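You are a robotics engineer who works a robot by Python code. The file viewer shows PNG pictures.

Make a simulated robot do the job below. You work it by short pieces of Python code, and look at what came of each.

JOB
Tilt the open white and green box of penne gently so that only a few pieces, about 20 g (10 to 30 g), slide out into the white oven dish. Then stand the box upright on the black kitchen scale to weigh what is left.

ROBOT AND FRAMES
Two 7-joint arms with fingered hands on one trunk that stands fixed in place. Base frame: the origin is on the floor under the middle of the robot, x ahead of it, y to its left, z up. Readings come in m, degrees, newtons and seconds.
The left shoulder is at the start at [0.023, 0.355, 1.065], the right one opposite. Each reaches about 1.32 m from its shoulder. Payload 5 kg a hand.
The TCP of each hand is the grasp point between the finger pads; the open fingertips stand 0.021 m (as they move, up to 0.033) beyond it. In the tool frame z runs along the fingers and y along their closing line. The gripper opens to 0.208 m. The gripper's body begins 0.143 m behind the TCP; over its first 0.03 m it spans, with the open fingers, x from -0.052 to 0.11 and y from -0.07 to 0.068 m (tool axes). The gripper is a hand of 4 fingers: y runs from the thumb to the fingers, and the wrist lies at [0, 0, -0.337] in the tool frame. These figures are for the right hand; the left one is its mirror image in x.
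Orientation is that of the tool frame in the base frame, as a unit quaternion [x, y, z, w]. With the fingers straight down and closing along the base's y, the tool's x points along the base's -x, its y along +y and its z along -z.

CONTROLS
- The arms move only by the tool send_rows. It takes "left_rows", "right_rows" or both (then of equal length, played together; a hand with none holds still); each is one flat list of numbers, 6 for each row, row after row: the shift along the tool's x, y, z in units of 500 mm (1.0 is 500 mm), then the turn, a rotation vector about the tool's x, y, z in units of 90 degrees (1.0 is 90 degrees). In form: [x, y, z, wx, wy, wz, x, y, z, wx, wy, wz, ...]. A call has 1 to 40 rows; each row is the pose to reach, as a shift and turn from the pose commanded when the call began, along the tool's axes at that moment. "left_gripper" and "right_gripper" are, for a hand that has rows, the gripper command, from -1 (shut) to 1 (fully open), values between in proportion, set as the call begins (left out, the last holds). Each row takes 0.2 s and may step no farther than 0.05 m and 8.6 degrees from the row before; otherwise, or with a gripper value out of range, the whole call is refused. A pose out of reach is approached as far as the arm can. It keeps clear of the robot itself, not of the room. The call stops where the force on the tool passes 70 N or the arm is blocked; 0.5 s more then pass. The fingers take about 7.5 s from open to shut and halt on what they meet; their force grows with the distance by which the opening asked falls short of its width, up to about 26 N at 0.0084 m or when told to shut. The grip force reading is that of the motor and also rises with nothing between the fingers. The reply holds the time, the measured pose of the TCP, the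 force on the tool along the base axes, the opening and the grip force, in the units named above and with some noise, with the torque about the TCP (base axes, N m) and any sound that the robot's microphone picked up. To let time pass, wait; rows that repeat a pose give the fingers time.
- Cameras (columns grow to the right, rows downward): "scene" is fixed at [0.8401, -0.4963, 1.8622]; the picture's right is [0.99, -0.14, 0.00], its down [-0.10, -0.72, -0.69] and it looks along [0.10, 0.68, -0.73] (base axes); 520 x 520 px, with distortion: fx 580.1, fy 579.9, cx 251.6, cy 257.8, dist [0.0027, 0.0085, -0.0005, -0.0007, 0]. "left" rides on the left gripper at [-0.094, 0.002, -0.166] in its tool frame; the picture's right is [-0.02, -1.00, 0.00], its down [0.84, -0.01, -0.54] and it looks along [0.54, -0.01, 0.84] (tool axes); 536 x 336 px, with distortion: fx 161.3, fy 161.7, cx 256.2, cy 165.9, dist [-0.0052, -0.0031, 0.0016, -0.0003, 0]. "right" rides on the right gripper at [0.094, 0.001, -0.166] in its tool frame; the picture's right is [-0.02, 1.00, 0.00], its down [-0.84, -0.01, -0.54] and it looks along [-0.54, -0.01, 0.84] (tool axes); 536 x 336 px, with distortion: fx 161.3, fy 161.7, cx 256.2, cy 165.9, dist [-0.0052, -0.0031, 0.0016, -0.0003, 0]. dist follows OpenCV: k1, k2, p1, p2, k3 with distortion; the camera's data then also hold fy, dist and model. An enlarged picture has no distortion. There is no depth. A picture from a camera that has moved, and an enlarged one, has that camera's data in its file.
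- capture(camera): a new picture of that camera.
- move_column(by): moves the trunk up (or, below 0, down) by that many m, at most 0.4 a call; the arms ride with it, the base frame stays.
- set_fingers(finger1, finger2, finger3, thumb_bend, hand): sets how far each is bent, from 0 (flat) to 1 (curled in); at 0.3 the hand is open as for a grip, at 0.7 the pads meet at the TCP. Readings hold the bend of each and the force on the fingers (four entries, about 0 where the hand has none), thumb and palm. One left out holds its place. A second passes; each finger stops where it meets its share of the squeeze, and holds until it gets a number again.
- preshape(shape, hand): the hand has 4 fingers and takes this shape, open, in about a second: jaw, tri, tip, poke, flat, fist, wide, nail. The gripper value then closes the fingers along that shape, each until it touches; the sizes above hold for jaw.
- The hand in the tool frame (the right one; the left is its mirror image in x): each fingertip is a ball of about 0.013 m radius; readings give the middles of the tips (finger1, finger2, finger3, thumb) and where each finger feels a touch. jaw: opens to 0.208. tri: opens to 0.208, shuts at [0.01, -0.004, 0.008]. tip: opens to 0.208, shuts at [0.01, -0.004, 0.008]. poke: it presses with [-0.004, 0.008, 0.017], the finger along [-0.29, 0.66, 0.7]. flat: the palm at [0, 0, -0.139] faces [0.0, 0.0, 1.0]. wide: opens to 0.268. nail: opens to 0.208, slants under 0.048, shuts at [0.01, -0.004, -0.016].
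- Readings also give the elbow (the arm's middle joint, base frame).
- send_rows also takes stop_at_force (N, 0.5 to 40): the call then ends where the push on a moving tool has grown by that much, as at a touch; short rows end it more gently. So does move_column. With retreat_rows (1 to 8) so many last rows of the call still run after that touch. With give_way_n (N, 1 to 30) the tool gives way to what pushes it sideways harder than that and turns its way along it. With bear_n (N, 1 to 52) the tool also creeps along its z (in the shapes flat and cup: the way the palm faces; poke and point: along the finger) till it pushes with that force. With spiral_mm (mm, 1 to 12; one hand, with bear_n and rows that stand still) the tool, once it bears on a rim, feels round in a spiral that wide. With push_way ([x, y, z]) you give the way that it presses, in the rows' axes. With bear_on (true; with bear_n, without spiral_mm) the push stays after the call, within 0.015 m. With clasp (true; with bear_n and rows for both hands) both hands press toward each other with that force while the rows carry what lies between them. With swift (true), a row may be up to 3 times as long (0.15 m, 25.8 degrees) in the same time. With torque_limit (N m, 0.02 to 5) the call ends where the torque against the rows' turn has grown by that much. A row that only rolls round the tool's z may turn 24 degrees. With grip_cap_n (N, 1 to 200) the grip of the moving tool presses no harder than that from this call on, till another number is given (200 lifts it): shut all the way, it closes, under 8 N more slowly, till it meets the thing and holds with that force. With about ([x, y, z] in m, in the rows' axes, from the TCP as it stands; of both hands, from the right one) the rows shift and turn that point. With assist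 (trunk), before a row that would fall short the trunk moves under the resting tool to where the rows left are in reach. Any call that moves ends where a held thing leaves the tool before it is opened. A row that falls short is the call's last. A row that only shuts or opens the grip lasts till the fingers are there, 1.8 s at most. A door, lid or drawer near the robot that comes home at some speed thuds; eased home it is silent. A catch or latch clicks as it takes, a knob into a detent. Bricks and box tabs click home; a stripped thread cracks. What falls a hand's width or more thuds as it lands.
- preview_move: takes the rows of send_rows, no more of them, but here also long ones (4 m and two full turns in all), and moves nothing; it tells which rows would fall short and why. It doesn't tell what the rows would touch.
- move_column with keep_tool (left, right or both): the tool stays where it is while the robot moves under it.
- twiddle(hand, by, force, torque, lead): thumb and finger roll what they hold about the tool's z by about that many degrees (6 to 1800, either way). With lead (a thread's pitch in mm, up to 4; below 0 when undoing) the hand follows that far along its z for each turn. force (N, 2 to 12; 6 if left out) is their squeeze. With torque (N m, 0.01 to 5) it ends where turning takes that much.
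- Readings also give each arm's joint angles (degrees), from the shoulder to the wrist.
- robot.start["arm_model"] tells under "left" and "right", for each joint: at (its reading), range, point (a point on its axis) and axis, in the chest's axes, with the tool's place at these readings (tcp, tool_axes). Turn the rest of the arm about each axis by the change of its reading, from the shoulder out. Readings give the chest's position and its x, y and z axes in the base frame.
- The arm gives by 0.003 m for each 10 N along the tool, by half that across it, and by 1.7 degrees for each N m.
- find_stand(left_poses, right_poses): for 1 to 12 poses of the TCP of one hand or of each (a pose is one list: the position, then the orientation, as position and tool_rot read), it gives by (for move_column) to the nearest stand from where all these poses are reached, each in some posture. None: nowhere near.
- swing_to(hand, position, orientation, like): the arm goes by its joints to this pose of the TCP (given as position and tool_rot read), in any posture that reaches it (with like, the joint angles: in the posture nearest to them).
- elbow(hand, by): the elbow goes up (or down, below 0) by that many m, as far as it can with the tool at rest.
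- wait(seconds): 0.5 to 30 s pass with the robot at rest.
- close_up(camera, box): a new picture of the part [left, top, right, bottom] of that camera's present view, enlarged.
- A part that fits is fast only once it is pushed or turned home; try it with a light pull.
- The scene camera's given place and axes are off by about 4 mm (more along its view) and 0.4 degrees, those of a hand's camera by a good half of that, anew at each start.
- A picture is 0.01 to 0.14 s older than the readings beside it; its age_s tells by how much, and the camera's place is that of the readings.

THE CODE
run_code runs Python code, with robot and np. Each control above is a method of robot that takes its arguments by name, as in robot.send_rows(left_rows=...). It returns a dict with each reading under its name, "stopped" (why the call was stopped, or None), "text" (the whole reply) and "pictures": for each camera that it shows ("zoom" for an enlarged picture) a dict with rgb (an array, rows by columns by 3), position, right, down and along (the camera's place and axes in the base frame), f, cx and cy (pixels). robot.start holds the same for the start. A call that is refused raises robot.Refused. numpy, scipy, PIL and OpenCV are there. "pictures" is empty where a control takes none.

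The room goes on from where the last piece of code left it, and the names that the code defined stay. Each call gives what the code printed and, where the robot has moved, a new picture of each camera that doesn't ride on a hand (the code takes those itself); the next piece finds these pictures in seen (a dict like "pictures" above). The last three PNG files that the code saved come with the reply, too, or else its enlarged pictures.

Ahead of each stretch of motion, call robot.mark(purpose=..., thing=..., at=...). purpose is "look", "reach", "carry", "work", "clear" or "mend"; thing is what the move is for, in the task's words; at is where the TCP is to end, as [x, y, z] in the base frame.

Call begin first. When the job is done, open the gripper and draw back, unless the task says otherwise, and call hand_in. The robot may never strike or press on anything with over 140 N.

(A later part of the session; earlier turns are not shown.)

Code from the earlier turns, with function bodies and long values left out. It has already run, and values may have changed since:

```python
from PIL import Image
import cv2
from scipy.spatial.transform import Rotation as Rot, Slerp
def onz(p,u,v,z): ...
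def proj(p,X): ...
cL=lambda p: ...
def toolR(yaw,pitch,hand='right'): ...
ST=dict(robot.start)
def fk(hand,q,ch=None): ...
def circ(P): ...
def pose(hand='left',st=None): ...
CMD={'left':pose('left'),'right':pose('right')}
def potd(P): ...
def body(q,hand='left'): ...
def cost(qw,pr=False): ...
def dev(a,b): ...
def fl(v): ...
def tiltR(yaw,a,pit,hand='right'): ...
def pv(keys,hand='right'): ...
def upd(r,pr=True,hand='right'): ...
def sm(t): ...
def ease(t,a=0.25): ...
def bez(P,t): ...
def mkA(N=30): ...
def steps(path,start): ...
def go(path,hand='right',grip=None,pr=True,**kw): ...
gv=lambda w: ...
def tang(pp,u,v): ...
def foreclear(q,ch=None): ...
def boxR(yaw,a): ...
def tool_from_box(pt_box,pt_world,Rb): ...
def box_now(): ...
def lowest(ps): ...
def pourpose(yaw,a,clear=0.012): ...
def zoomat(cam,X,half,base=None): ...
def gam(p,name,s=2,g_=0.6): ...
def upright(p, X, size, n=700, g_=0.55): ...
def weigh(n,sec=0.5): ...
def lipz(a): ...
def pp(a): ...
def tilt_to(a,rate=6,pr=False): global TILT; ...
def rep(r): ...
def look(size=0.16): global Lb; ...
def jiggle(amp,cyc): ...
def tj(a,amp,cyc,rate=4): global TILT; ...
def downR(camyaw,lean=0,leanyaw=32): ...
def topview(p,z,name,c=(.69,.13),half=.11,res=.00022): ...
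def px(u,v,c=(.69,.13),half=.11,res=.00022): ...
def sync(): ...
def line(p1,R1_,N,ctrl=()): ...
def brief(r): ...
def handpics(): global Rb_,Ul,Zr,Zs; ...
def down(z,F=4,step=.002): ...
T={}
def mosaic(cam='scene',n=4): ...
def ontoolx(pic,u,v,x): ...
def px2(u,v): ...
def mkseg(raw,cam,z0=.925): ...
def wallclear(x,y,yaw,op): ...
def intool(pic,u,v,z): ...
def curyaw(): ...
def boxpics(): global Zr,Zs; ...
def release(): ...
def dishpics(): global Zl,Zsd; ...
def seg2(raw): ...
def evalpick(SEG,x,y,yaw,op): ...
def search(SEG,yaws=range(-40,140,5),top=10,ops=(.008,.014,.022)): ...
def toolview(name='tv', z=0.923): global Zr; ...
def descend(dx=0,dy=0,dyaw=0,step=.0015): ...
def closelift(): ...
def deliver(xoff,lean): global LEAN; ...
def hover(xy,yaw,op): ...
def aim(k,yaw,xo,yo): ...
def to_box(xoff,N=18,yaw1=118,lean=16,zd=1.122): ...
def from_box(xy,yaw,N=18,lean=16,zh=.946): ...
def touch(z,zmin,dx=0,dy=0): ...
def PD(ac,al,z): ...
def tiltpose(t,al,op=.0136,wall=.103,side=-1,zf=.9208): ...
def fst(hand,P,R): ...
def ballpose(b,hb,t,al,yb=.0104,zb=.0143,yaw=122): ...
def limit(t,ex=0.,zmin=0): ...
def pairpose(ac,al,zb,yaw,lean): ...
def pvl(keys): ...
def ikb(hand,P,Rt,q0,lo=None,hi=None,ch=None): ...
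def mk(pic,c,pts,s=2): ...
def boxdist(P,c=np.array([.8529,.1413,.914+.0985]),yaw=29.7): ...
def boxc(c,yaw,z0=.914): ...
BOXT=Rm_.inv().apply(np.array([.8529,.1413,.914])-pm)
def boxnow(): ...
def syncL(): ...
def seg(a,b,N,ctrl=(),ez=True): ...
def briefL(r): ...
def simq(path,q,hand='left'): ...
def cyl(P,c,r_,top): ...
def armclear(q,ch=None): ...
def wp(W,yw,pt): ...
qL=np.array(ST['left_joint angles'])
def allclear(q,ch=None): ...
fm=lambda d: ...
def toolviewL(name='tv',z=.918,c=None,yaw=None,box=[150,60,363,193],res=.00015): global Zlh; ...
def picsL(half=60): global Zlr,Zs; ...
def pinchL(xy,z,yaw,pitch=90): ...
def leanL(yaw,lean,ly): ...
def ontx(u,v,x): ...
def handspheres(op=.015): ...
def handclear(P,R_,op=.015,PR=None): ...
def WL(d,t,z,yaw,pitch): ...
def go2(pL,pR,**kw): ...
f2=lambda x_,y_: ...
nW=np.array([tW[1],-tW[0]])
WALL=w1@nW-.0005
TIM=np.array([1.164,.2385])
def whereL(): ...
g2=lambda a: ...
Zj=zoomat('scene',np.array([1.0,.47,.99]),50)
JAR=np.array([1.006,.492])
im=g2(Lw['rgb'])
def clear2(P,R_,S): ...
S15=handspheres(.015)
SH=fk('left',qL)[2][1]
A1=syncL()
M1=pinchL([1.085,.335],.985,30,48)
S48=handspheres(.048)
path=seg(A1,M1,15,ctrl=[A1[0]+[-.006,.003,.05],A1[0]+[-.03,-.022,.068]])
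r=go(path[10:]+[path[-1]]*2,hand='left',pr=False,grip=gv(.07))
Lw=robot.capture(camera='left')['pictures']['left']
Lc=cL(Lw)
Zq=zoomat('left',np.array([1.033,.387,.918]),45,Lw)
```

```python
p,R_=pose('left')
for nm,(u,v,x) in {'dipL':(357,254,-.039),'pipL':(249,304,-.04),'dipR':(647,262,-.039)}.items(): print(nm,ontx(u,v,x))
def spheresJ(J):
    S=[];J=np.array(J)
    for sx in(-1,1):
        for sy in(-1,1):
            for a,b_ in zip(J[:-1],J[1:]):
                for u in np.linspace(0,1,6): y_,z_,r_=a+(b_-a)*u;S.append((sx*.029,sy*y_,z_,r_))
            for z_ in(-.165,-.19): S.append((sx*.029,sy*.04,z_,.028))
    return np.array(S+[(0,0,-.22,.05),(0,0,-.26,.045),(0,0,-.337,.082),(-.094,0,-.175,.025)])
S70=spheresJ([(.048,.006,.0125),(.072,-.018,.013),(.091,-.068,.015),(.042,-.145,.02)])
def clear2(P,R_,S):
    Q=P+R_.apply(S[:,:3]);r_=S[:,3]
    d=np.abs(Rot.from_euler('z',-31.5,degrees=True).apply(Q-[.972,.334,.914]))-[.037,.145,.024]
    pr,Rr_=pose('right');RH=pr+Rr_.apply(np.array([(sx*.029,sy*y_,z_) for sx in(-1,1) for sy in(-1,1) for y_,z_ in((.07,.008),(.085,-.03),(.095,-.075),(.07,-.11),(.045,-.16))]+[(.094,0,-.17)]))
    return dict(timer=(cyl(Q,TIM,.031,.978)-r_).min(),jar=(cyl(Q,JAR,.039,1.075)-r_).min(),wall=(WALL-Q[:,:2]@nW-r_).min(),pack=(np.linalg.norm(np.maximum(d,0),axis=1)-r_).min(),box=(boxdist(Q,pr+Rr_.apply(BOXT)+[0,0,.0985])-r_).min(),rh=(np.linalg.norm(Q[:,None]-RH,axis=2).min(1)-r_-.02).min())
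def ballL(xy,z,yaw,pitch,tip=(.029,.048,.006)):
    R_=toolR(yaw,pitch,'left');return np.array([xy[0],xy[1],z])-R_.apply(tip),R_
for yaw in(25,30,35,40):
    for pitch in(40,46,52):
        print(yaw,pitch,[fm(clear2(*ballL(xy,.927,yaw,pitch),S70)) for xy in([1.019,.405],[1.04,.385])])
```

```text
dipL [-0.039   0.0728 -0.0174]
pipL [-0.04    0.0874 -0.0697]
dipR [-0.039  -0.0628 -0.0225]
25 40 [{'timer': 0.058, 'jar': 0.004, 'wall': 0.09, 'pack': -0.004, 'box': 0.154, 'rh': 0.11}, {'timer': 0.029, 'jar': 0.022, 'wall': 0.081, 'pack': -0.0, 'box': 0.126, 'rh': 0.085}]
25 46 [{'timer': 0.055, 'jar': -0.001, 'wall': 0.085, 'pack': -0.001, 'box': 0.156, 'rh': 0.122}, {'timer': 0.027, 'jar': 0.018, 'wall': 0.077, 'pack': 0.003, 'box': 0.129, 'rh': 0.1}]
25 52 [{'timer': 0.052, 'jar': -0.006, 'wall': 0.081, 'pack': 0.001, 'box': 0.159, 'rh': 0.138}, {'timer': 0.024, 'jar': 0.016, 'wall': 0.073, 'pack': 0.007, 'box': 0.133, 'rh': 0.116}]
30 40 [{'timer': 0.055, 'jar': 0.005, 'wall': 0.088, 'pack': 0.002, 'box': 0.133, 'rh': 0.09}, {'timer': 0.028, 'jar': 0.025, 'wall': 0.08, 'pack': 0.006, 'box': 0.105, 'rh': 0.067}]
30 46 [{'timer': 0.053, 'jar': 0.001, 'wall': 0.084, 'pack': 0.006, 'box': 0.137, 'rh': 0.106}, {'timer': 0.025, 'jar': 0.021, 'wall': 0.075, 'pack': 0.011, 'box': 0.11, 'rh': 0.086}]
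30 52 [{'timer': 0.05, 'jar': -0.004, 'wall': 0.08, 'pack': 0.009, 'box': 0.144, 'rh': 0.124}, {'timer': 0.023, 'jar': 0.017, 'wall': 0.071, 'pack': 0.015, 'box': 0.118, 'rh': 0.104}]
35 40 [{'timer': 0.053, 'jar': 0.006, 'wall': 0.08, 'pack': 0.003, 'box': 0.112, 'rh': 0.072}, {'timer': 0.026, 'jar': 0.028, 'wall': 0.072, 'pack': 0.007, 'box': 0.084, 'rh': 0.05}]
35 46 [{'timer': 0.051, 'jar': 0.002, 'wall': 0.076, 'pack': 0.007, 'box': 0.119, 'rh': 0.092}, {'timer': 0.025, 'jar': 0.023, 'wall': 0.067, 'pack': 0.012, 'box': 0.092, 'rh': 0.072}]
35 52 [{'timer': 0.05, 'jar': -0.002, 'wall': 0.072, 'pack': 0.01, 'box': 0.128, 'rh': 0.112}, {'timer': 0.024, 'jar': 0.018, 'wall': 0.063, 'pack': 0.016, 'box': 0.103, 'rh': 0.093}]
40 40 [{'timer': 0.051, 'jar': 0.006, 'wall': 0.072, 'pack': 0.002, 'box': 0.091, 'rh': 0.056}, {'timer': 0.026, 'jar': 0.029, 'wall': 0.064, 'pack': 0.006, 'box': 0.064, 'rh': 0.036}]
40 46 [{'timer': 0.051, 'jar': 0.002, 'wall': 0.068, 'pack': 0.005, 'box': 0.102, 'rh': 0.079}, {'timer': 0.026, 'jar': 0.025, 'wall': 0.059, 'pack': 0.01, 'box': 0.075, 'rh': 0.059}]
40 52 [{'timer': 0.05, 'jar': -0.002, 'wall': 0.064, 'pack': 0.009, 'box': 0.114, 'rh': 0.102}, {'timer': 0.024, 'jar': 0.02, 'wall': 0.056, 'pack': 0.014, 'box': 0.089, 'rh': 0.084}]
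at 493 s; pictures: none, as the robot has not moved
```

```python
S70=spheresJ([(.048,.006,.0125),(.072,-.018,.013),(.088,-.069,.015),(.042,-.145,.02)])
A1=syncL();K1=ballL([1.0195,.3985],.940,32,45);K2=ballL([1.0195,.3995],.9275,32,45);K3=ballL([1.038,.386],.9275,32,46)
path=seg(A1,K1,7,ctrl=[K1[0]+[.008,0,.015]],ez=False)+seg(K1,K2,4,ez=False)+seg(K2,K3,8,ez=False)
CC_=[clear2(*ps_,S70) for ps_ in path];mn={k:min(c[k] for c in CC_) for k in CC_[0]};print(fm(mn));assert mn['jar']>.007 and mn['pack']>.002
r=go(path,hand='left',pr=False,stop_at_force=3);briefL(r)
def piecemap(c=(1.05,.37)):
    global Lw,Zq
    Lw=robot.capture(camera='left')['pictures']['left'];Image.fromarray(g2(Lw['rgb'])).save('b.png');picsL(75)
    Zq=zoomat('left',np.array([*c,.918]),55,Lw);topview(Zq,.918,'c',c=c,half=.07,res=.00016)
piecemap()
```

```text
{'timer': 0.024, 'jar': 0.009, 'wall': 0.053, 'pack': 0.006, 'box': 0.105, 'rh': 0.082}
t 496.9 stop stopped in row 12 (left hand): the force on the tool changed by as much as was asked; the commanded pose now lies on the row's line, as far along as the tool got p [1.0581, 0.3649, 0.9556] F [-0.2, -0.2, 2.8] gap 0.0702 ff [0.0, 0.8, 2.1, 0.1, 0.0, 0.0] tips [[-0.029, 0.0474, 0.0055], [0.029, 0.0479, 0.0062], [0.0285, -0.0482, 0.0057], [-0.0281, -0.0474, 0.0073]] touch [None, [0.0375, 0.0464, 0.0209], [0.0363, -0.0455, 0.0211], None] q [108.6, 21.5, -119.9, 69.9, -112.0, 68.0, -1.6] elbow [0.4909, 0.5116, 1.2951] | R [0.9956, 0.0217, 1.0638] 0.1132 chest [0.0007, 0.0001, 1.1605] ['stops so far: 1', "stopped in row 12 (left hand): the force on the tool changed by as much as was asked; the commanded pose now lies on the row's line, as far along as the tool got"]
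at 497 s; pictures: scene, b.png, a.png, c.png
```

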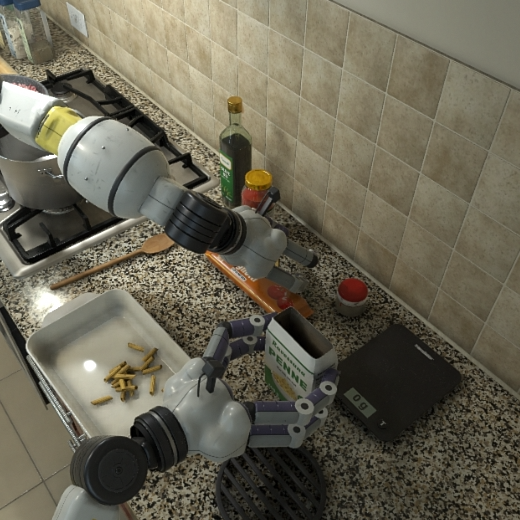

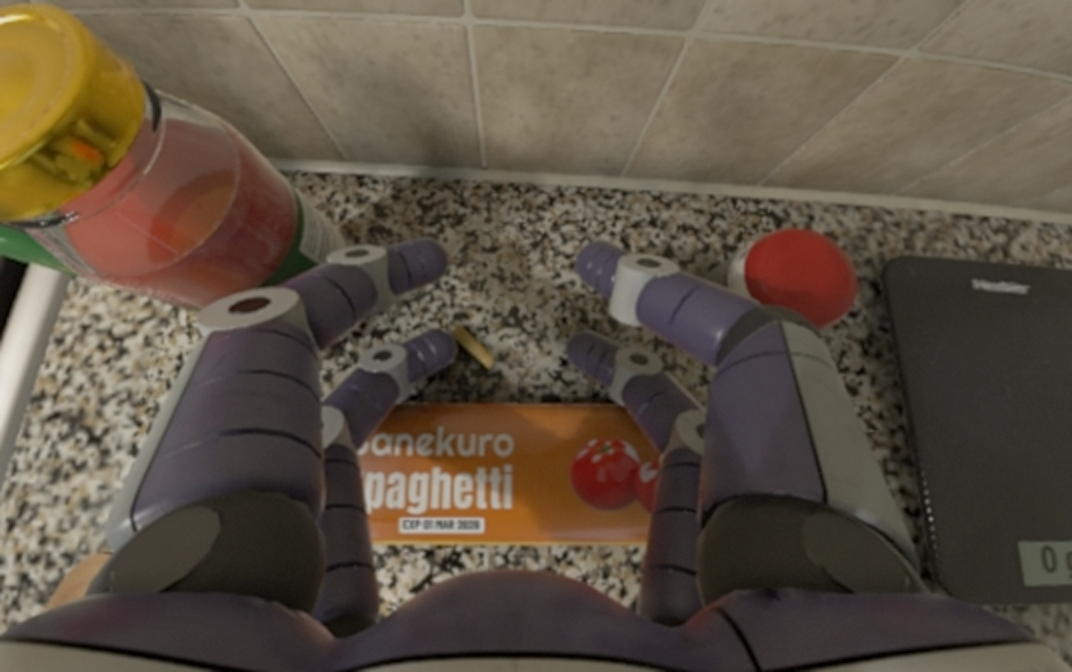

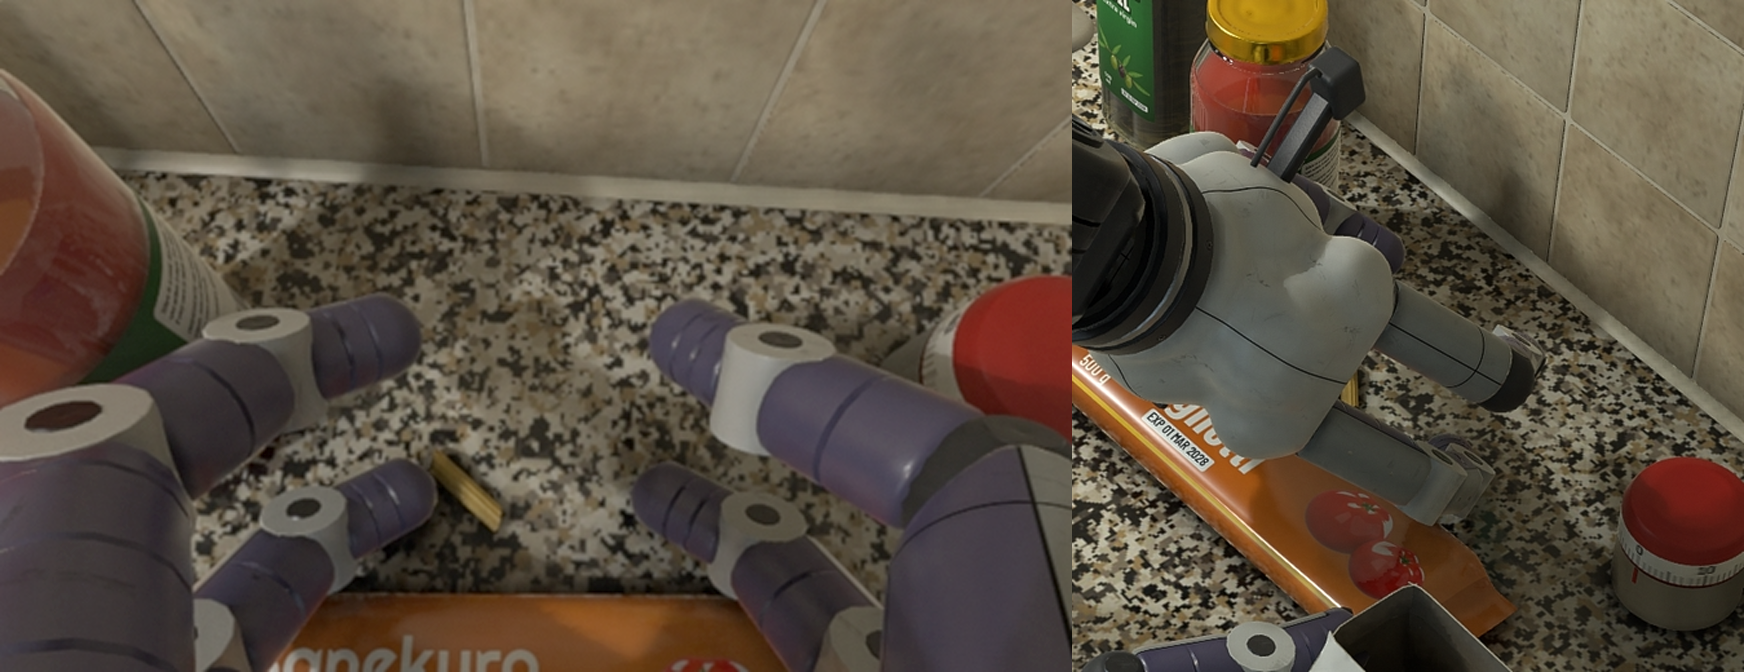

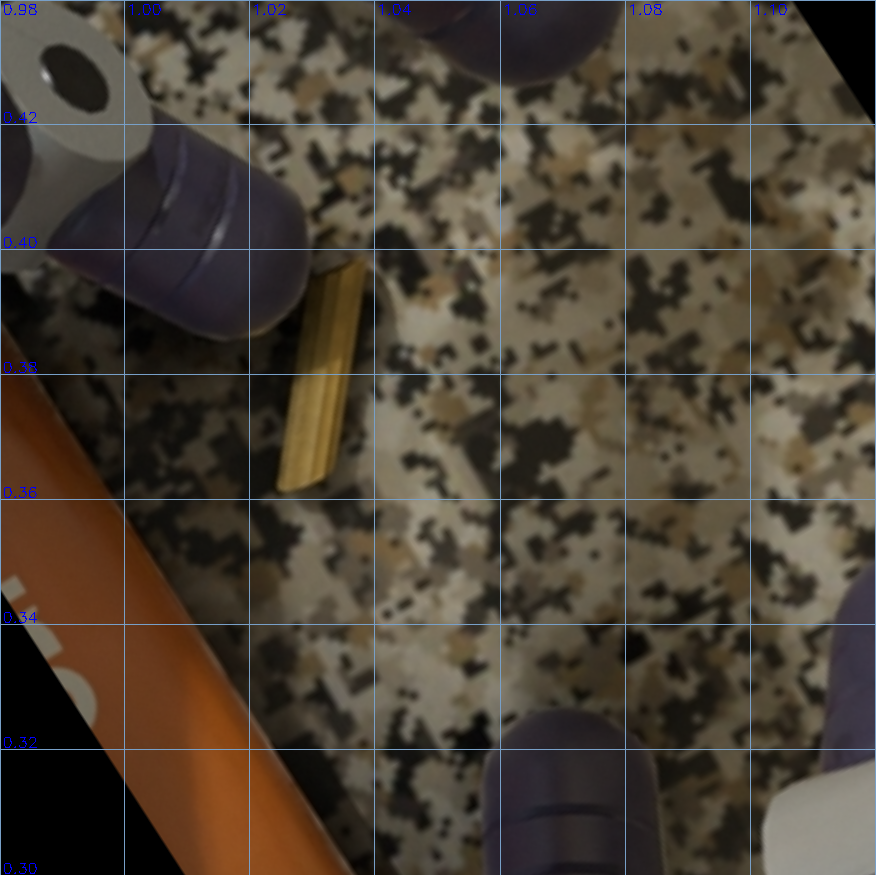

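```python
syncL();S12=handspheres(.013)
for xy in([1.05,.345],[1.04,.345],[1.035,.34],[1.025,.335],[1.015,.33]):
    for yaw in(15,25,35,45):
        for pitch in range(86,64,-1):
            ps_=pinchL(xy,.927,yaw,pitch);t=pvl([pinchL(xy,.94,yaw,65),ps_])['text'].split('\n')[0]
            if t.startswith('every'): break
            last=t
        print(xy,yaw,pitch,round(np.linalg.norm(ps_[0]-ps_[1].apply([0,0,.337])-SH),4),fm(clear2(*ps_,S12)))
print(last)
```

```text
[1.05, 0.345] 15 77 0.9905 {'timer': 0.016, 'jar': 0.013, 'wall': 0.035, 'pack': 0.002, 'box': 0.167, 'rh': 0.166}
[1.05, 0.345] 25 76 0.9883 {'timer': 0.017, 'jar': 0.014, 'wall': 0.036, 'pack': 0.012, 'box': 0.175, 'rh': 0.162}
[1.05, 0.345] 35 75 0.9884 {'timer': 0.023, 'jar': 0.005, 'wall': 0.039, 'pack': 0.015, 'box': 0.166, 'rh': 0.16}
[1.05, 0.345] 45 72 0.9836 {'timer': 0.026, 'jar': 0.005, 'wall': 0.051, 'pack': 0.004, 'box': 0.147, 'rh': 0.154}
[1.04, 0.345] 15 79 0.9914 {'timer': 0.022, 'jar': 0.011, 'wall': 0.038, 'pack': -0.005, 'box': 0.164, 'rh': 0.166}
[1.04, 0.345] 25 78 0.9884 {'timer': 0.022, 'jar': 0.008, 'wall': 0.038, 'pack': 0.004, 'box': 0.172, 'rh': 0.163}
[1.04, 0.345] 35 77 0.9874 {'timer': 0.027, 'jar': 0.0, 'wall': 0.042, 'pack': 0.007, 'box': 0.172, 'rh': 0.162}
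[1.04, 0.345] 45 76 0.9887 {'timer': 0.034, 'jar': 0.001, 'wall': 0.048, 'pack': -0.003, 'box': 0.163, 'rh': 0.161}
[1.035, 0.34] 15 80 0.9919 {'timer': 0.023, 'jar': 0.016, 'wall': 0.042, 'pack': -0.009, 'box': 0.158, 'rh': 0.162}
[1.035, 0.34] 25 79 0.9886 {'timer': 0.021, 'jar': 0.009, 'wall': 0.042, 'pack': -0.002, 'box': 0.166, 'rh': 0.159}
[1.035, 0.34] 35 78 0.9871 {'timer': 0.026, 'jar': 0.003, 'wall': 0.045, 'pack': 0.001, 'box': 0.171, 'rh': 0.158}
[1.035, 0.34] 45 77 0.9878 {'timer': 0.036, 'jar': 0.005, 'wall': 0.051, 'pack': -0.008, 'box': 0.163, 'rh': 0.157}
[1.025, 0.335] 15 82 0.9929 {'timer': 0.028, 'jar': 0.021, 'wall': 0.047, 'pack': -0.012, 'box': 0.151, 'rh': 0.155}
[1.025, 0.335] 25 81 0.9889 {'timer': 0.024, 'jar': 0.009, 'wall': 0.047, 'pack': -0.011, 'box': 0.159, 'rh': 0.156}
[1.025, 0.335] 35 81 0.9908 {'timer': 0.027, 'jar': 0.004, 'wall': 0.047, 'pack': -0.008, 'box': 0.17, 'rh': 0.157}
[1.025, 0.335] 45 80 0.9895 {'timer': 0.036, 'jar': 0.008, 'wall': 0.053, 'pack': -0.012, 'box': 0.17, 'rh': 0.158}
[1.015, 0.33] 15 84 0.9938 {'timer': 0.033, 'jar': 0.02, 'wall': 0.052, 'pack': -0.012, 'box': 0.145, 'rh': 0.148}
[1.015, 0.33] 25 84 0.9941 {'timer': 0.028, 'jar': 0.01, 'wall': 0.049, 'pack': -0.012, 'box': 0.153, 'rh': 0.154}
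[1.015, 0.33] 35 83 0.9901 {'timer': 0.03, 'jar': 0.007, 'wall': 0.052, 'pack': -0.012, 'box': 0.163, 'rh': 0.154}
[1.015, 0.33] 45 82 0.9874 {'timer': 0.038, 'jar': 0.013, 'wall': 0.059, 'pack': -0.012, 'box': 0.17, 'rh': 0.155}
left hand would fall short: row 2 (row 2: the arm is stretched; short by 0.003 m and 3.0 degrees; no clear posture reaches the last pose from here; it does with the tool turned by [0.0, -15.0, -1.0] degrees about the base axes; with assist the robot looks for a place from which the rows are in reach)
at 497 s; pictures: scene
```

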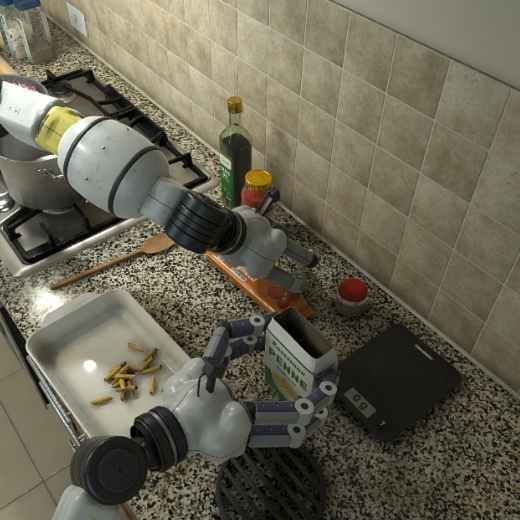

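```python
A1=syncL();K1=ballL([1.0105,.3865],.9325,31.5,60);K2=ballL([.9815,.3695],.9325,31.5,68)
path=seg(A1,K1,6,ctrl=[(A1[0]+K1[0])/2+[-.002,0,.003]],ez=False)+seg(K1,K2,10,ez=False)
for ps_ in path[::2]: print(np.round(ps_[0]+ps_[1].apply([.029,.048,.006]),4),fm(clear2(*ps_,S70)))
CC_=[clear2(*ps_,S70) for ps_ in path];mn={k:min(c[k] for c in CC_) for k in CC_[0]};print(fm(mn));assert mn['jar']>.006
t=pvl(path)['text'].split('\n')[0];print(t);assert t.startswith('every')
r=go(path,hand='left',pr=False,stop_at_force=10);briefL(r);piecemap((1.02,.36))
```

```text
[1.0166 0.3949 0.9319] {'timer': 0.049, 'jar': 0.012, 'wall': 0.086, 'pack': 0.007, 'box': 0.125, 'rh': 0.098}
[1.0134 0.3915 0.933 ] {'timer': 0.047, 'jar': 0.012, 'wall': 0.088, 'pack': 0.007, 'box': 0.132, 'rh': 0.114}
[1.0112 0.3881 0.933 ] {'timer': 0.044, 'jar': 0.012, 'wall': 0.089, 'pack': 0.005, 'box': 0.138, 'rh': 0.121}
[1.0076 0.3848 0.9325] {'timer': 0.043, 'jar': 0.012, 'wall': 0.092, 'pack': 0.002, 'box': 0.143, 'rh': 0.124}
[1.0018 0.3814 0.9325] {'timer': 0.045, 'jar': 0.015, 'wall': 0.098, 'pack': -0.004, 'box': 0.143, 'rh': 0.123}
[0.996  0.378  0.9325] {'timer': 0.046, 'jar': 0.017, 'wall': 0.104, 'pack': -0.009, 'box': 0.142, 'rh': 0.122}
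[0.9902 0.3746 0.9325] {'timer': 0.048, 'jar': 0.02, 'wall': 0.11, 'pack': -0.013, 'box': 0.142, 'rh': 0.122}
[0.9844 0.3712 0.9325] {'timer': 0.051, 'jar': 0.023, 'wall': 0.116, 'pack': -0.013, 'box': 0.14, 'rh': 0.121}
{'timer': 0.043, 'jar': 0.011, 'wall': 0.086, 'pack': -0.013, 'box': 0.125, 'rh': 0.098}
every row is in reach
t 500.6 stop None p [1.0299, 0.3415, 0.9473] F [1.5, 1.0, 3.3] gap 0.0702 ff [0.1, 1.3, 2.6, 0.0, 0.1, 0.0] tips [[-0.029, 0.0474, 0.0055], [0.029, 0.0479, 0.0062], [0.0285, -0.0482, 0.0057], [-0.0281, -0.0474, 0.0073]] touch [None, [0.0411, 0.0569, -0.0035], [0.0376, -0.0478, 0.0165], None] q [105.0, 19.1, -110.0, 53.2, -89.7, 77.0, -24.6] elbow [0.4969, 0.491, 1.2758] | R [0.9955, 0.022, 1.0639] 0.1132 chest [0.0007, 0.0004, 1.1605] ['stops so far: 1']
at 501 s; pictures: scene, b.png, a.png, c.png
```

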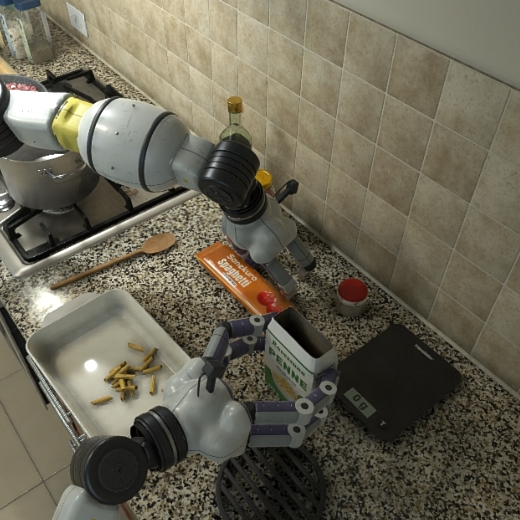

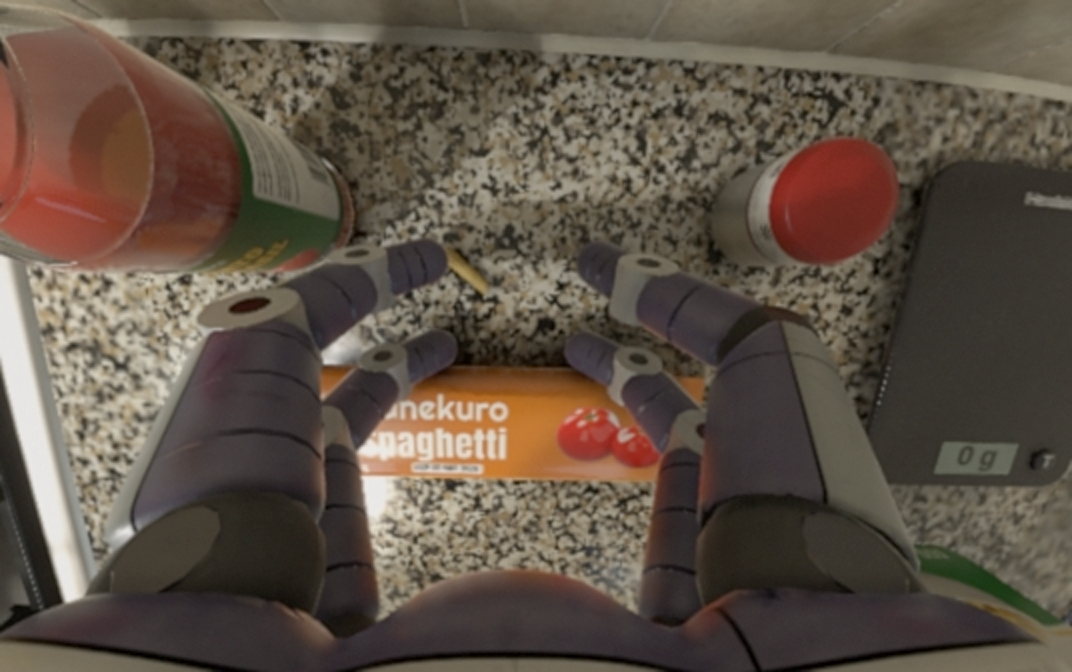

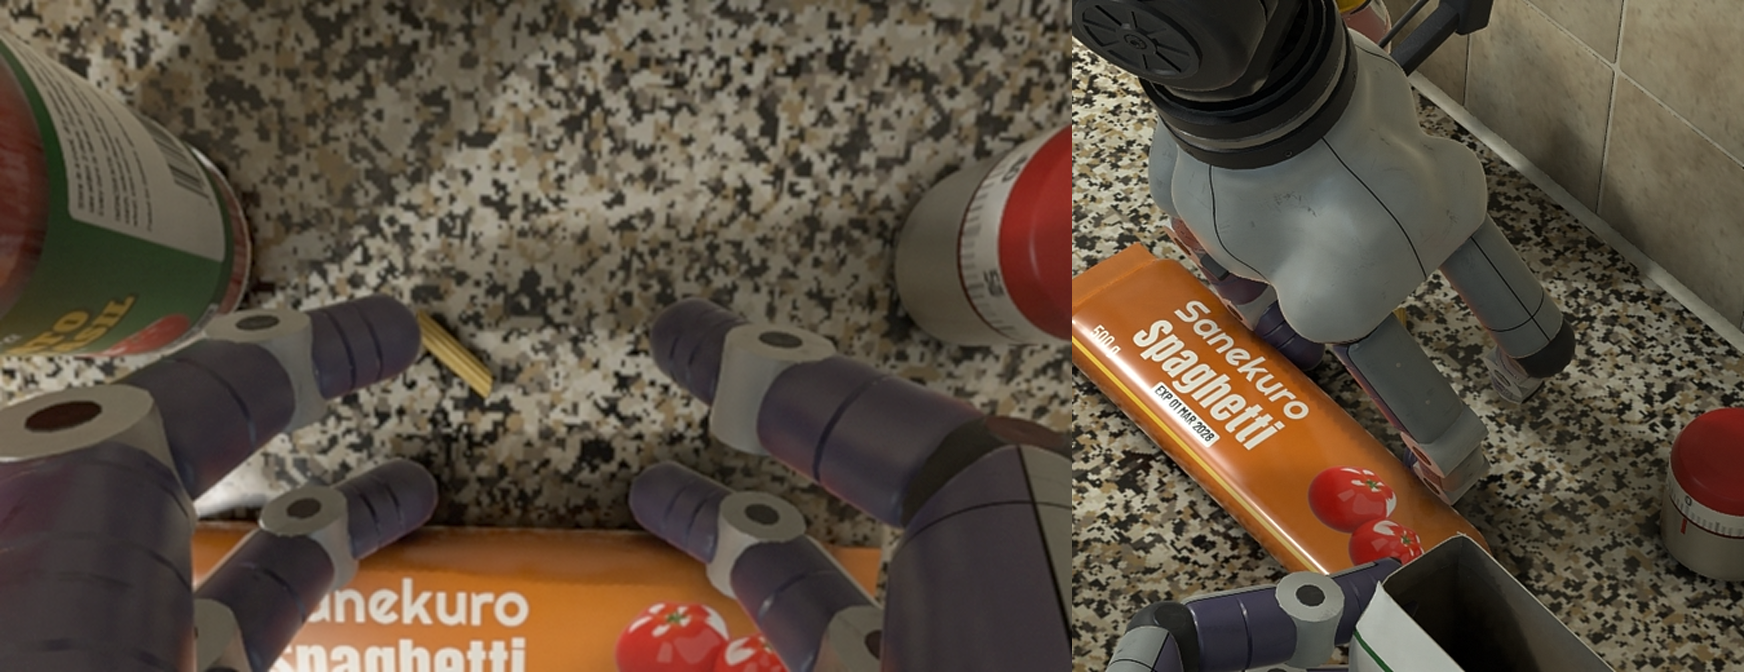

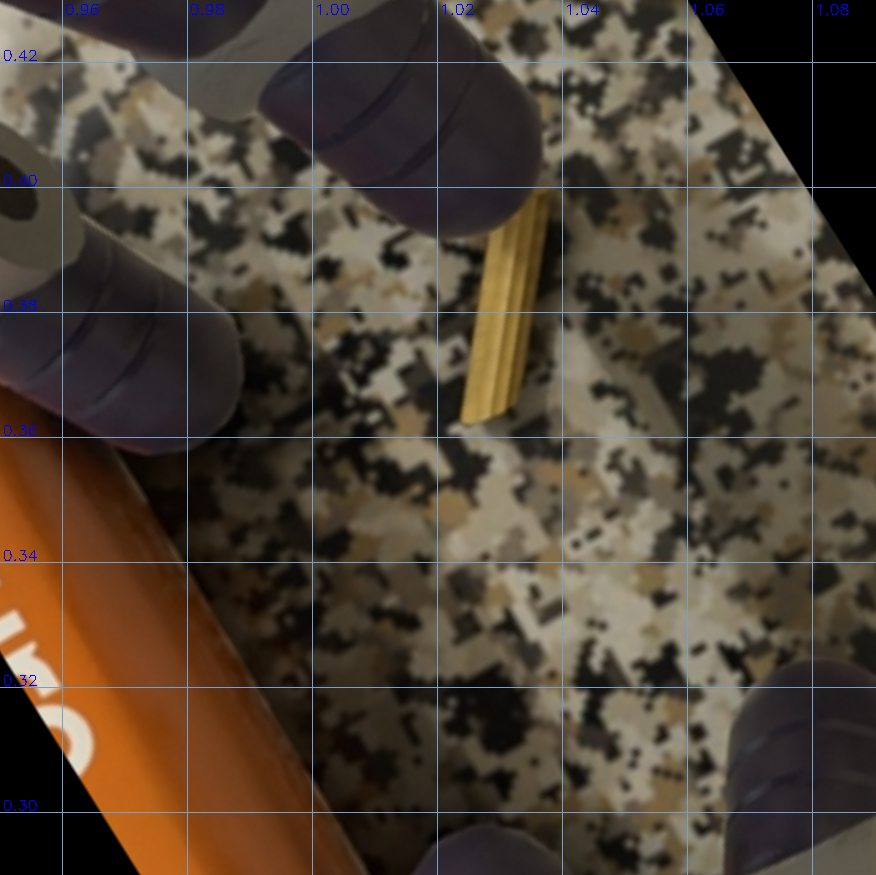

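```python
PACK=np.array([.949,.320,.914])
def clear2(P,R_,S):
    Q=P+R_.apply(S[:,:3]);r_=S[:,3]
    d=np.abs(Rot.from_euler('z',-31.5,degrees=True).apply(Q-PACK))-[.037,.145,.025]
    pr,Rr_=pose('right');RH=pr+Rr_.apply(np.array([(sx*.029,sy*y_,z_) for sx in(-1,1) for sy in(-1,1) for y_,z_ in((.07,.008),(.085,-.03),(.095,-.075),(.07,-.11),(.045,-.16))]+[(.094,0,-.17)]))
    return dict(timer=(cyl(Q,TIM,.031,.978)-r_).min(),jar=(cyl(Q,JAR,.039,1.075)-r_).min(),wall=(WALL-Q[:,:2]@nW-r_).min(),pack=(np.linalg.norm(np.maximum(d,0),axis=1)-r_).min(),box=(boxdist(Q,pr+Rr_.apply(BOXT)+[0,0,.0985])-r_).min(),rh=(np.linalg.norm(Q[:,None]-RH,axis=2).min(1)-r_-.02).min())
zn=lambda P:.9137+.015*np.sin(np.radians(P))+.0082*np.cos(np.radians(P))+.0008
for xy in([1.037,.412],[1.04,.39],[1.026,.352]):
    for yaw in(22,27,32,38):
        for pitch in(28,34,40): print(xy,yaw,pitch,fm(clear2(*ballL(xy,zn(pitch),yaw,pitch),S70)))
```

```text
[1.037, 0.412] 22 28 {'timer': 0.057, 'jar': 0.004, 'wall': 0.081, 'pack': 0.007, 'box': 0.16, 'rh': 0.113}
[1.037, 0.412] 22 34 {'timer': 0.054, 'jar': 0.0, 'wall': 0.075, 'pack': 0.015, 'box': 0.162, 'rh': 0.115}
[1.037, 0.412] 22 40 {'timer': 0.052, 'jar': -0.003, 'wall': 0.071, 'pack': 0.021, 'box': 0.164, 'rh': 0.123}
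[1.037, 0.412] 27 28 {'timer': 0.054, 'jar': 0.006, 'wall': 0.08, 'pack': 0.012, 'box': 0.146, 'rh': 0.088}
[1.037, 0.412] 27 34 {'timer': 0.052, 'jar': 0.003, 'wall': 0.075, 'pack': 0.02, 'box': 0.142, 'rh': 0.093}
[1.037, 0.412] 27 40 {'timer': 0.05, 'jar': -0.001, 'wall': 0.07, 'pack': 0.028, 'box': 0.142, 'rh': 0.104}
[1.037, 0.412] 32 28 {'timer': 0.051, 'jar': 0.008, 'wall': 0.076, 'pack': 0.017, 'box': 0.12, 'rh': 0.063}
[1.037, 0.412] 32 34 {'timer': 0.05, 'jar': 0.005, 'wall': 0.071, 'pack': 0.025, 'box': 0.118, 'rh': 0.071}
[1.037, 0.412] 32 40 {'timer': 0.049, 'jar': 0.002, 'wall': 0.066, 'pack': 0.034, 'box': 0.121, 'rh': 0.086}
[1.037, 0.412] 38 28 {'timer': 0.048, 'jar': 0.009, 'wall': 0.066, 'pack': 0.015, 'box': 0.09, 'rh': 0.034}
[1.037, 0.412] 38 34 {'timer': 0.048, 'jar': 0.006, 'wall': 0.061, 'pack': 0.023, 'box': 0.09, 'rh': 0.047}
[1.037, 0.412] 38 40 {'timer': 0.047, 'jar': 0.003, 'wall': 0.056, 'pack': 0.032, 'box': 0.097, 'rh': 0.067}
[1.04, 0.39] 22 28 {'timer': 0.042, 'jar': 0.026, 'wall': 0.089, 'pack': 0.003, 'box': 0.138, 'rh': 0.092}
[1.04, 0.39] 22 34 {'timer': 0.039, 'jar': 0.022, 'wall': 0.084, 'pack': 0.01, 'box': 0.141, 'rh': 0.094}
[1.04, 0.39] 22 40 {'timer': 0.035, 'jar': 0.018, 'wall': 0.079, 'pack': 0.016, 'box': 0.143, 'rh': 0.102}
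[1.04, 0.39] 27 28 {'timer': 0.037, 'jar': 0.028, 'wall': 0.089, 'pack': 0.008, 'box': 0.128, 'rh': 0.067}
[1.04, 0.39] 27 34 {'timer': 0.035, 'jar': 0.025, 'wall': 0.083, 'pack': 0.015, 'box': 0.122, 'rh': 0.072}
[1.04, 0.39] 27 40 {'timer': 0.033, 'jar': 0.021, 'wall': 0.079, 'pack': 0.022, 'box': 0.122, 'rh': 0.083}
[1.04, 0.39] 32 28 {'timer': 0.034, 'jar': 0.03, 'wall': 0.084, 'pack': 0.012, 'box': 0.102, 'rh': 0.042}
[1.04, 0.39] 32 34 {'timer': 0.033, 'jar': 0.027, 'wall': 0.079, 'pack': 0.021, 'box': 0.099, 'rh': 0.05}
[1.04, 0.39] 32 40 {'timer': 0.032, 'jar': 0.024, 'wall': 0.074, 'pack': 0.028, 'box': 0.101, 'rh': 0.065}
[1.04, 0.39] 38 28 {'timer': 0.032, 'jar': 0.031, 'wall': 0.074, 'pack': 0.011, 'box': 0.071, 'rh': 0.013}
[1.04, 0.39] 38 34 {'timer': 0.032, 'jar': 0.028, 'wall': 0.069, 'pack': 0.019, 'box': 0.071, 'rh': 0.026}
[1.04, 0.39] 38 40 {'timer': 0.032, 'jar': 0.025, 'wall': 0.064, 'pack': 0.026, 'box': 0.076, 'rh': 0.047}
[1.026, 0.352] 22 28 {'timer': 0.041, 'jar': 0.064, 'wall': 0.12, 'pack': -0.008, 'box': 0.099, 'rh': 0.07}
[1.026, 0.352] 22 34 {'timer': 0.036, 'jar': 0.061, 'wall': 0.114, 'pack': -0.006, 'box': 0.101, 'rh': 0.069}
[1.026, 0.352] 22 40 {'timer': 0.032, 'jar': 0.057, 'wall': 0.11, 'pack': -0.003, 'box': 0.104, 'rh': 0.074}
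[1.026, 0.352] 27 28 {'timer': 0.035, 'jar': 0.065, 'wall': 0.119, 'pack': -0.005, 'box': 0.098, 'rh': 0.044}
[1.026, 0.352] 27 34 {'timer': 0.031, 'jar': 0.062, 'wall': 0.114, 'pack': -0.001, 'box': 0.101, 'rh': 0.046}
[1.026, 0.352] 27 40 {'timer': 0.026, 'jar': 0.059, 'wall': 0.109, 'pack': 0.003, 'box': 0.1, 'rh': 0.054}
[1.026, 0.352] 32 28 {'timer': 0.029, 'jar': 0.065, 'wall': 0.115, 'pack': -0.002, 'box': 0.088, 'rh': 0.019}
[1.026, 0.352] 32 34 {'timer': 0.025, 'jar': 0.062, 'wall': 0.11, 'pack': 0.004, 'box': 0.081, 'rh': 0.023}
[1.026, 0.352] 32 40 {'timer': 0.021, 'jar': 0.06, 'wall': 0.105, 'pack': 0.009, 'box': 0.079, 'rh': 0.036}
[1.026, 0.352] 38 28 {'timer': 0.022, 'jar': 0.066, 'wall': 0.105, 'pack': -0.003, 'box': 0.059, 'rh': -0.012}
[1.026, 0.352] 38 34 {'timer': 0.019, 'jar': 0.062, 'wall': 0.1, 'pack': 0.003, 'box': 0.053, 'rh': -0.003}
[1.026, 0.352] 38 40 {'timer': 0.017, 'jar': 0.059, 'wall': 0.095, 'pack': 0.008, 'box': 0.054, 'rh': 0.017}
at 501 s; pictures: none, as the robot has not moved
```

```python
def ballpath(K,n):
    K=np.array(K,float);out=[]
    for (a,b_),m in zip(zip(K[:-1],K[1:]),n):
        for u in np.arange(1,m+1)/m: k_=a+(b_-a)*u;out.append(ballL(k_[:2],*k_[2:]))
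    return out
def ballnow():
    p,R_=pose('left');return p+R_.apply([.029,.048,.006])
syncL();b0=ballnow()
path=ballpath([(*b0,31.5,68),(.998,.374,.947,32,55),(1.022,.39,.947,32,36),(1.0325,.4095,.938,32,30),(1.0325,.410,zn(30)+.0005,32,30)],(3,4,4,4))
push=ballpath([(1.0325,.410,zn(30)+.0005,32,30),(1.0375,.395,zn(31)+.0003,32,31)],(6,))
CC_=[clear2(*ps_,S70) for ps_ in path+push];mn={k:min(c[k] for c in CC_) for k in CC_[0]};print(fm(mn),steps(path,CMD['left']));assert mn['jar']>.006 and mn['pack']>.002
r=go(path[:9],hand='left',pr=False);assert r['stopped'] is None
r=go(path[9:]+push,hand='left',pr=False,stop_at_force=5);briefL(r);print(ballnow(),fm(allclear(np.array(r['left_joint angles']))));piecemap((1.02,.36))
```

```text
{'timer': 0.039, 'jar': 0.008, 'wall': 0.079, 'pack': 0.007, 'box': 0.106, 'rh': 0.05} (np.float64(0.008121151222674476), np.float64(4.750000000000005))
t 505.8 stop None p [1.0709, 0.3603, 0.957] F [-0.4, 0.0, 0.6] gap 0.0702 ff [0.0, 0.0, 0.9, 0.0, 0.1, 0.1] tips [[-0.0287, 0.0479, 0.0063], [0.029, 0.0479, 0.0062], [0.0294, -0.0465, 0.0073], [-0.0281, -0.0474, 0.0073]] touch [None, None, [0.037, -0.0459, 0.0221], None] q [108.5, 19.7, -125.6, 76.0, -128.6, 68.7, 14.0] elbow [0.4915, 0.4961, 1.2916] | R [0.9958, 0.0215, 1.0636] 0.1132 chest [0.0009, 0.0, 1.1603] ['stops so far: 1']
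[1.0371 0.3958 0.9291] {'pot': 0.104, 'poth': 0.09, 'pan': 0.35, 'top': 1.374, 'hpot': 0.321, 'hz': 0.903}
at 508 s; pictures: scene, b.png, a.png, c.png
```

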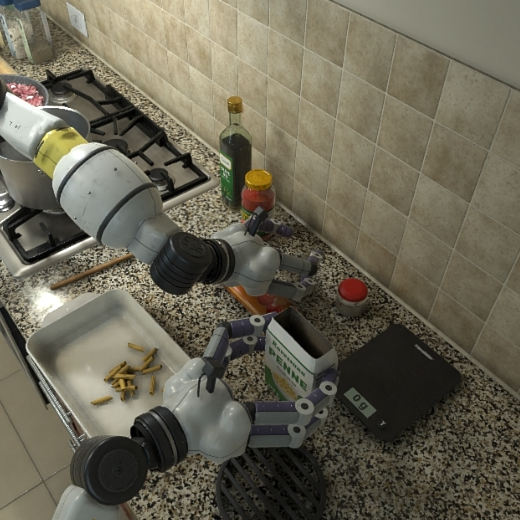

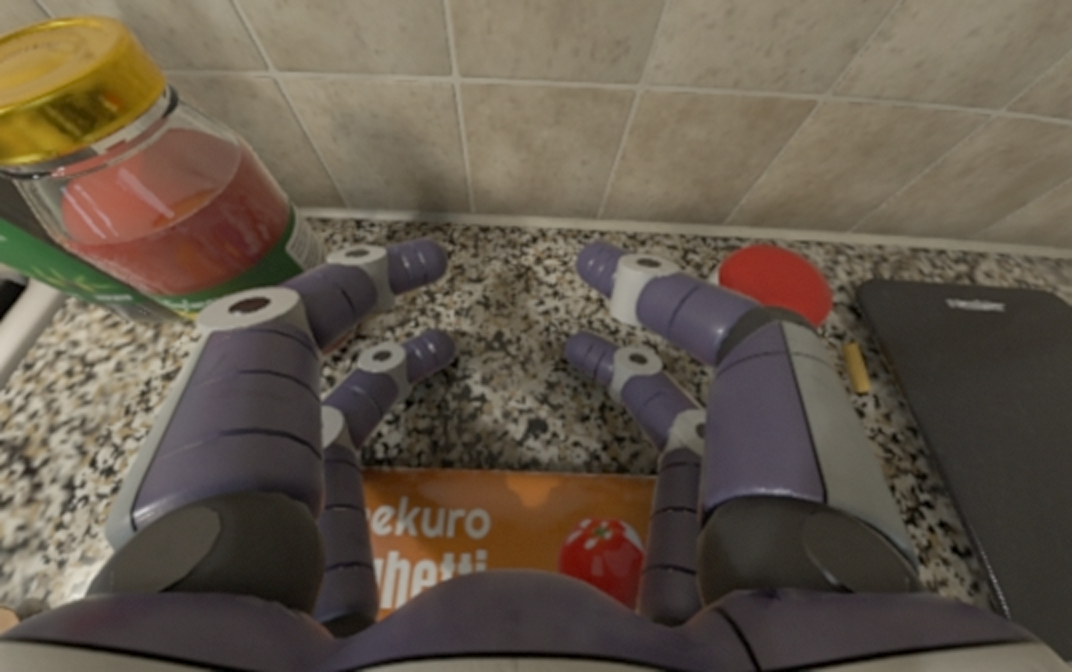

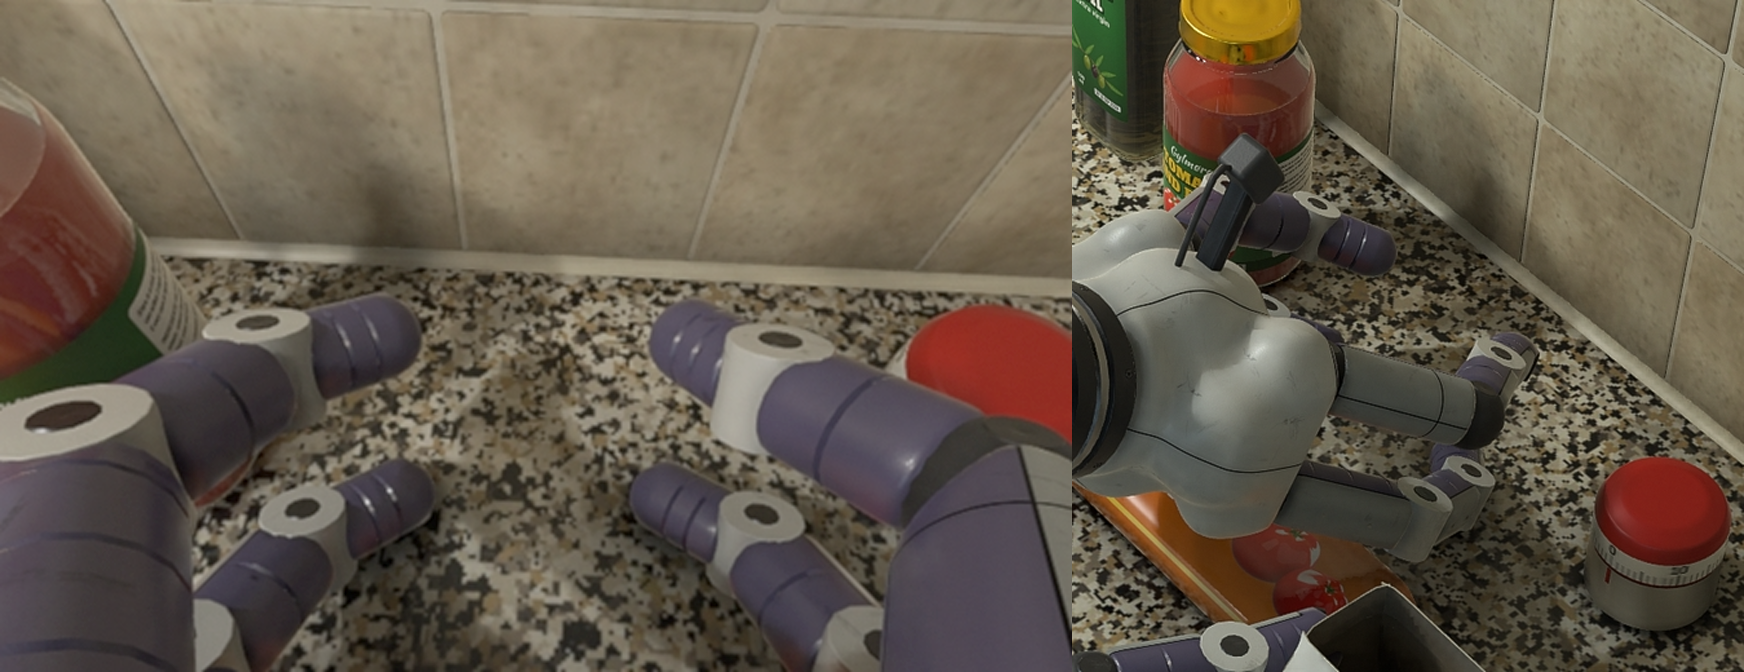

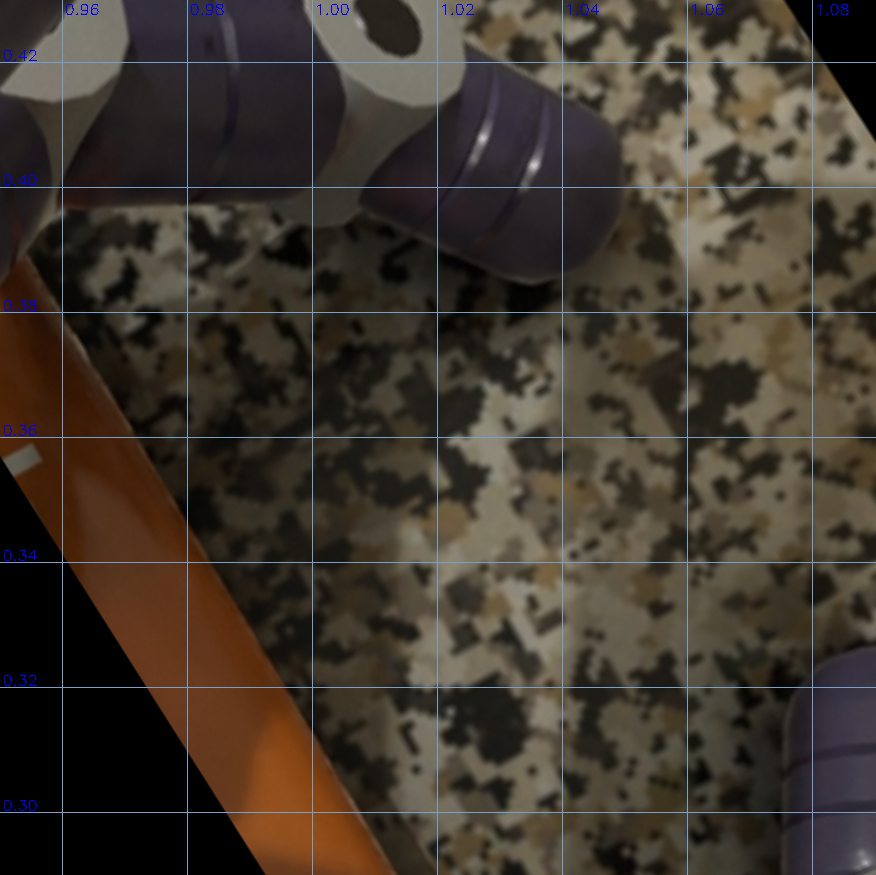

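```python
Lc=cL(Lw);X=onz(Lc,428,184,.918);print(X)
Zq=cL(robot.close_up(camera='left',box=[330,120,536,249])['pictures']['zoom']);topview(Zq,.918,'b',c=(1.13,.13),half=.1,res=.0002)
Zq2=zoomat('scene',np.array([1.12,.1,.92]),100);topview(Zq2,.932,'c',c=(1.1,.1),half=.24,res=.00048)
print([k for k in T if isinstance(k,tuple)][:3])
```

```text
[1.1787 0.1509 0.918 ]
[(0, 0), (1, 0), (2, 0)]
at 508 s; pictures: b.png, c.png
```

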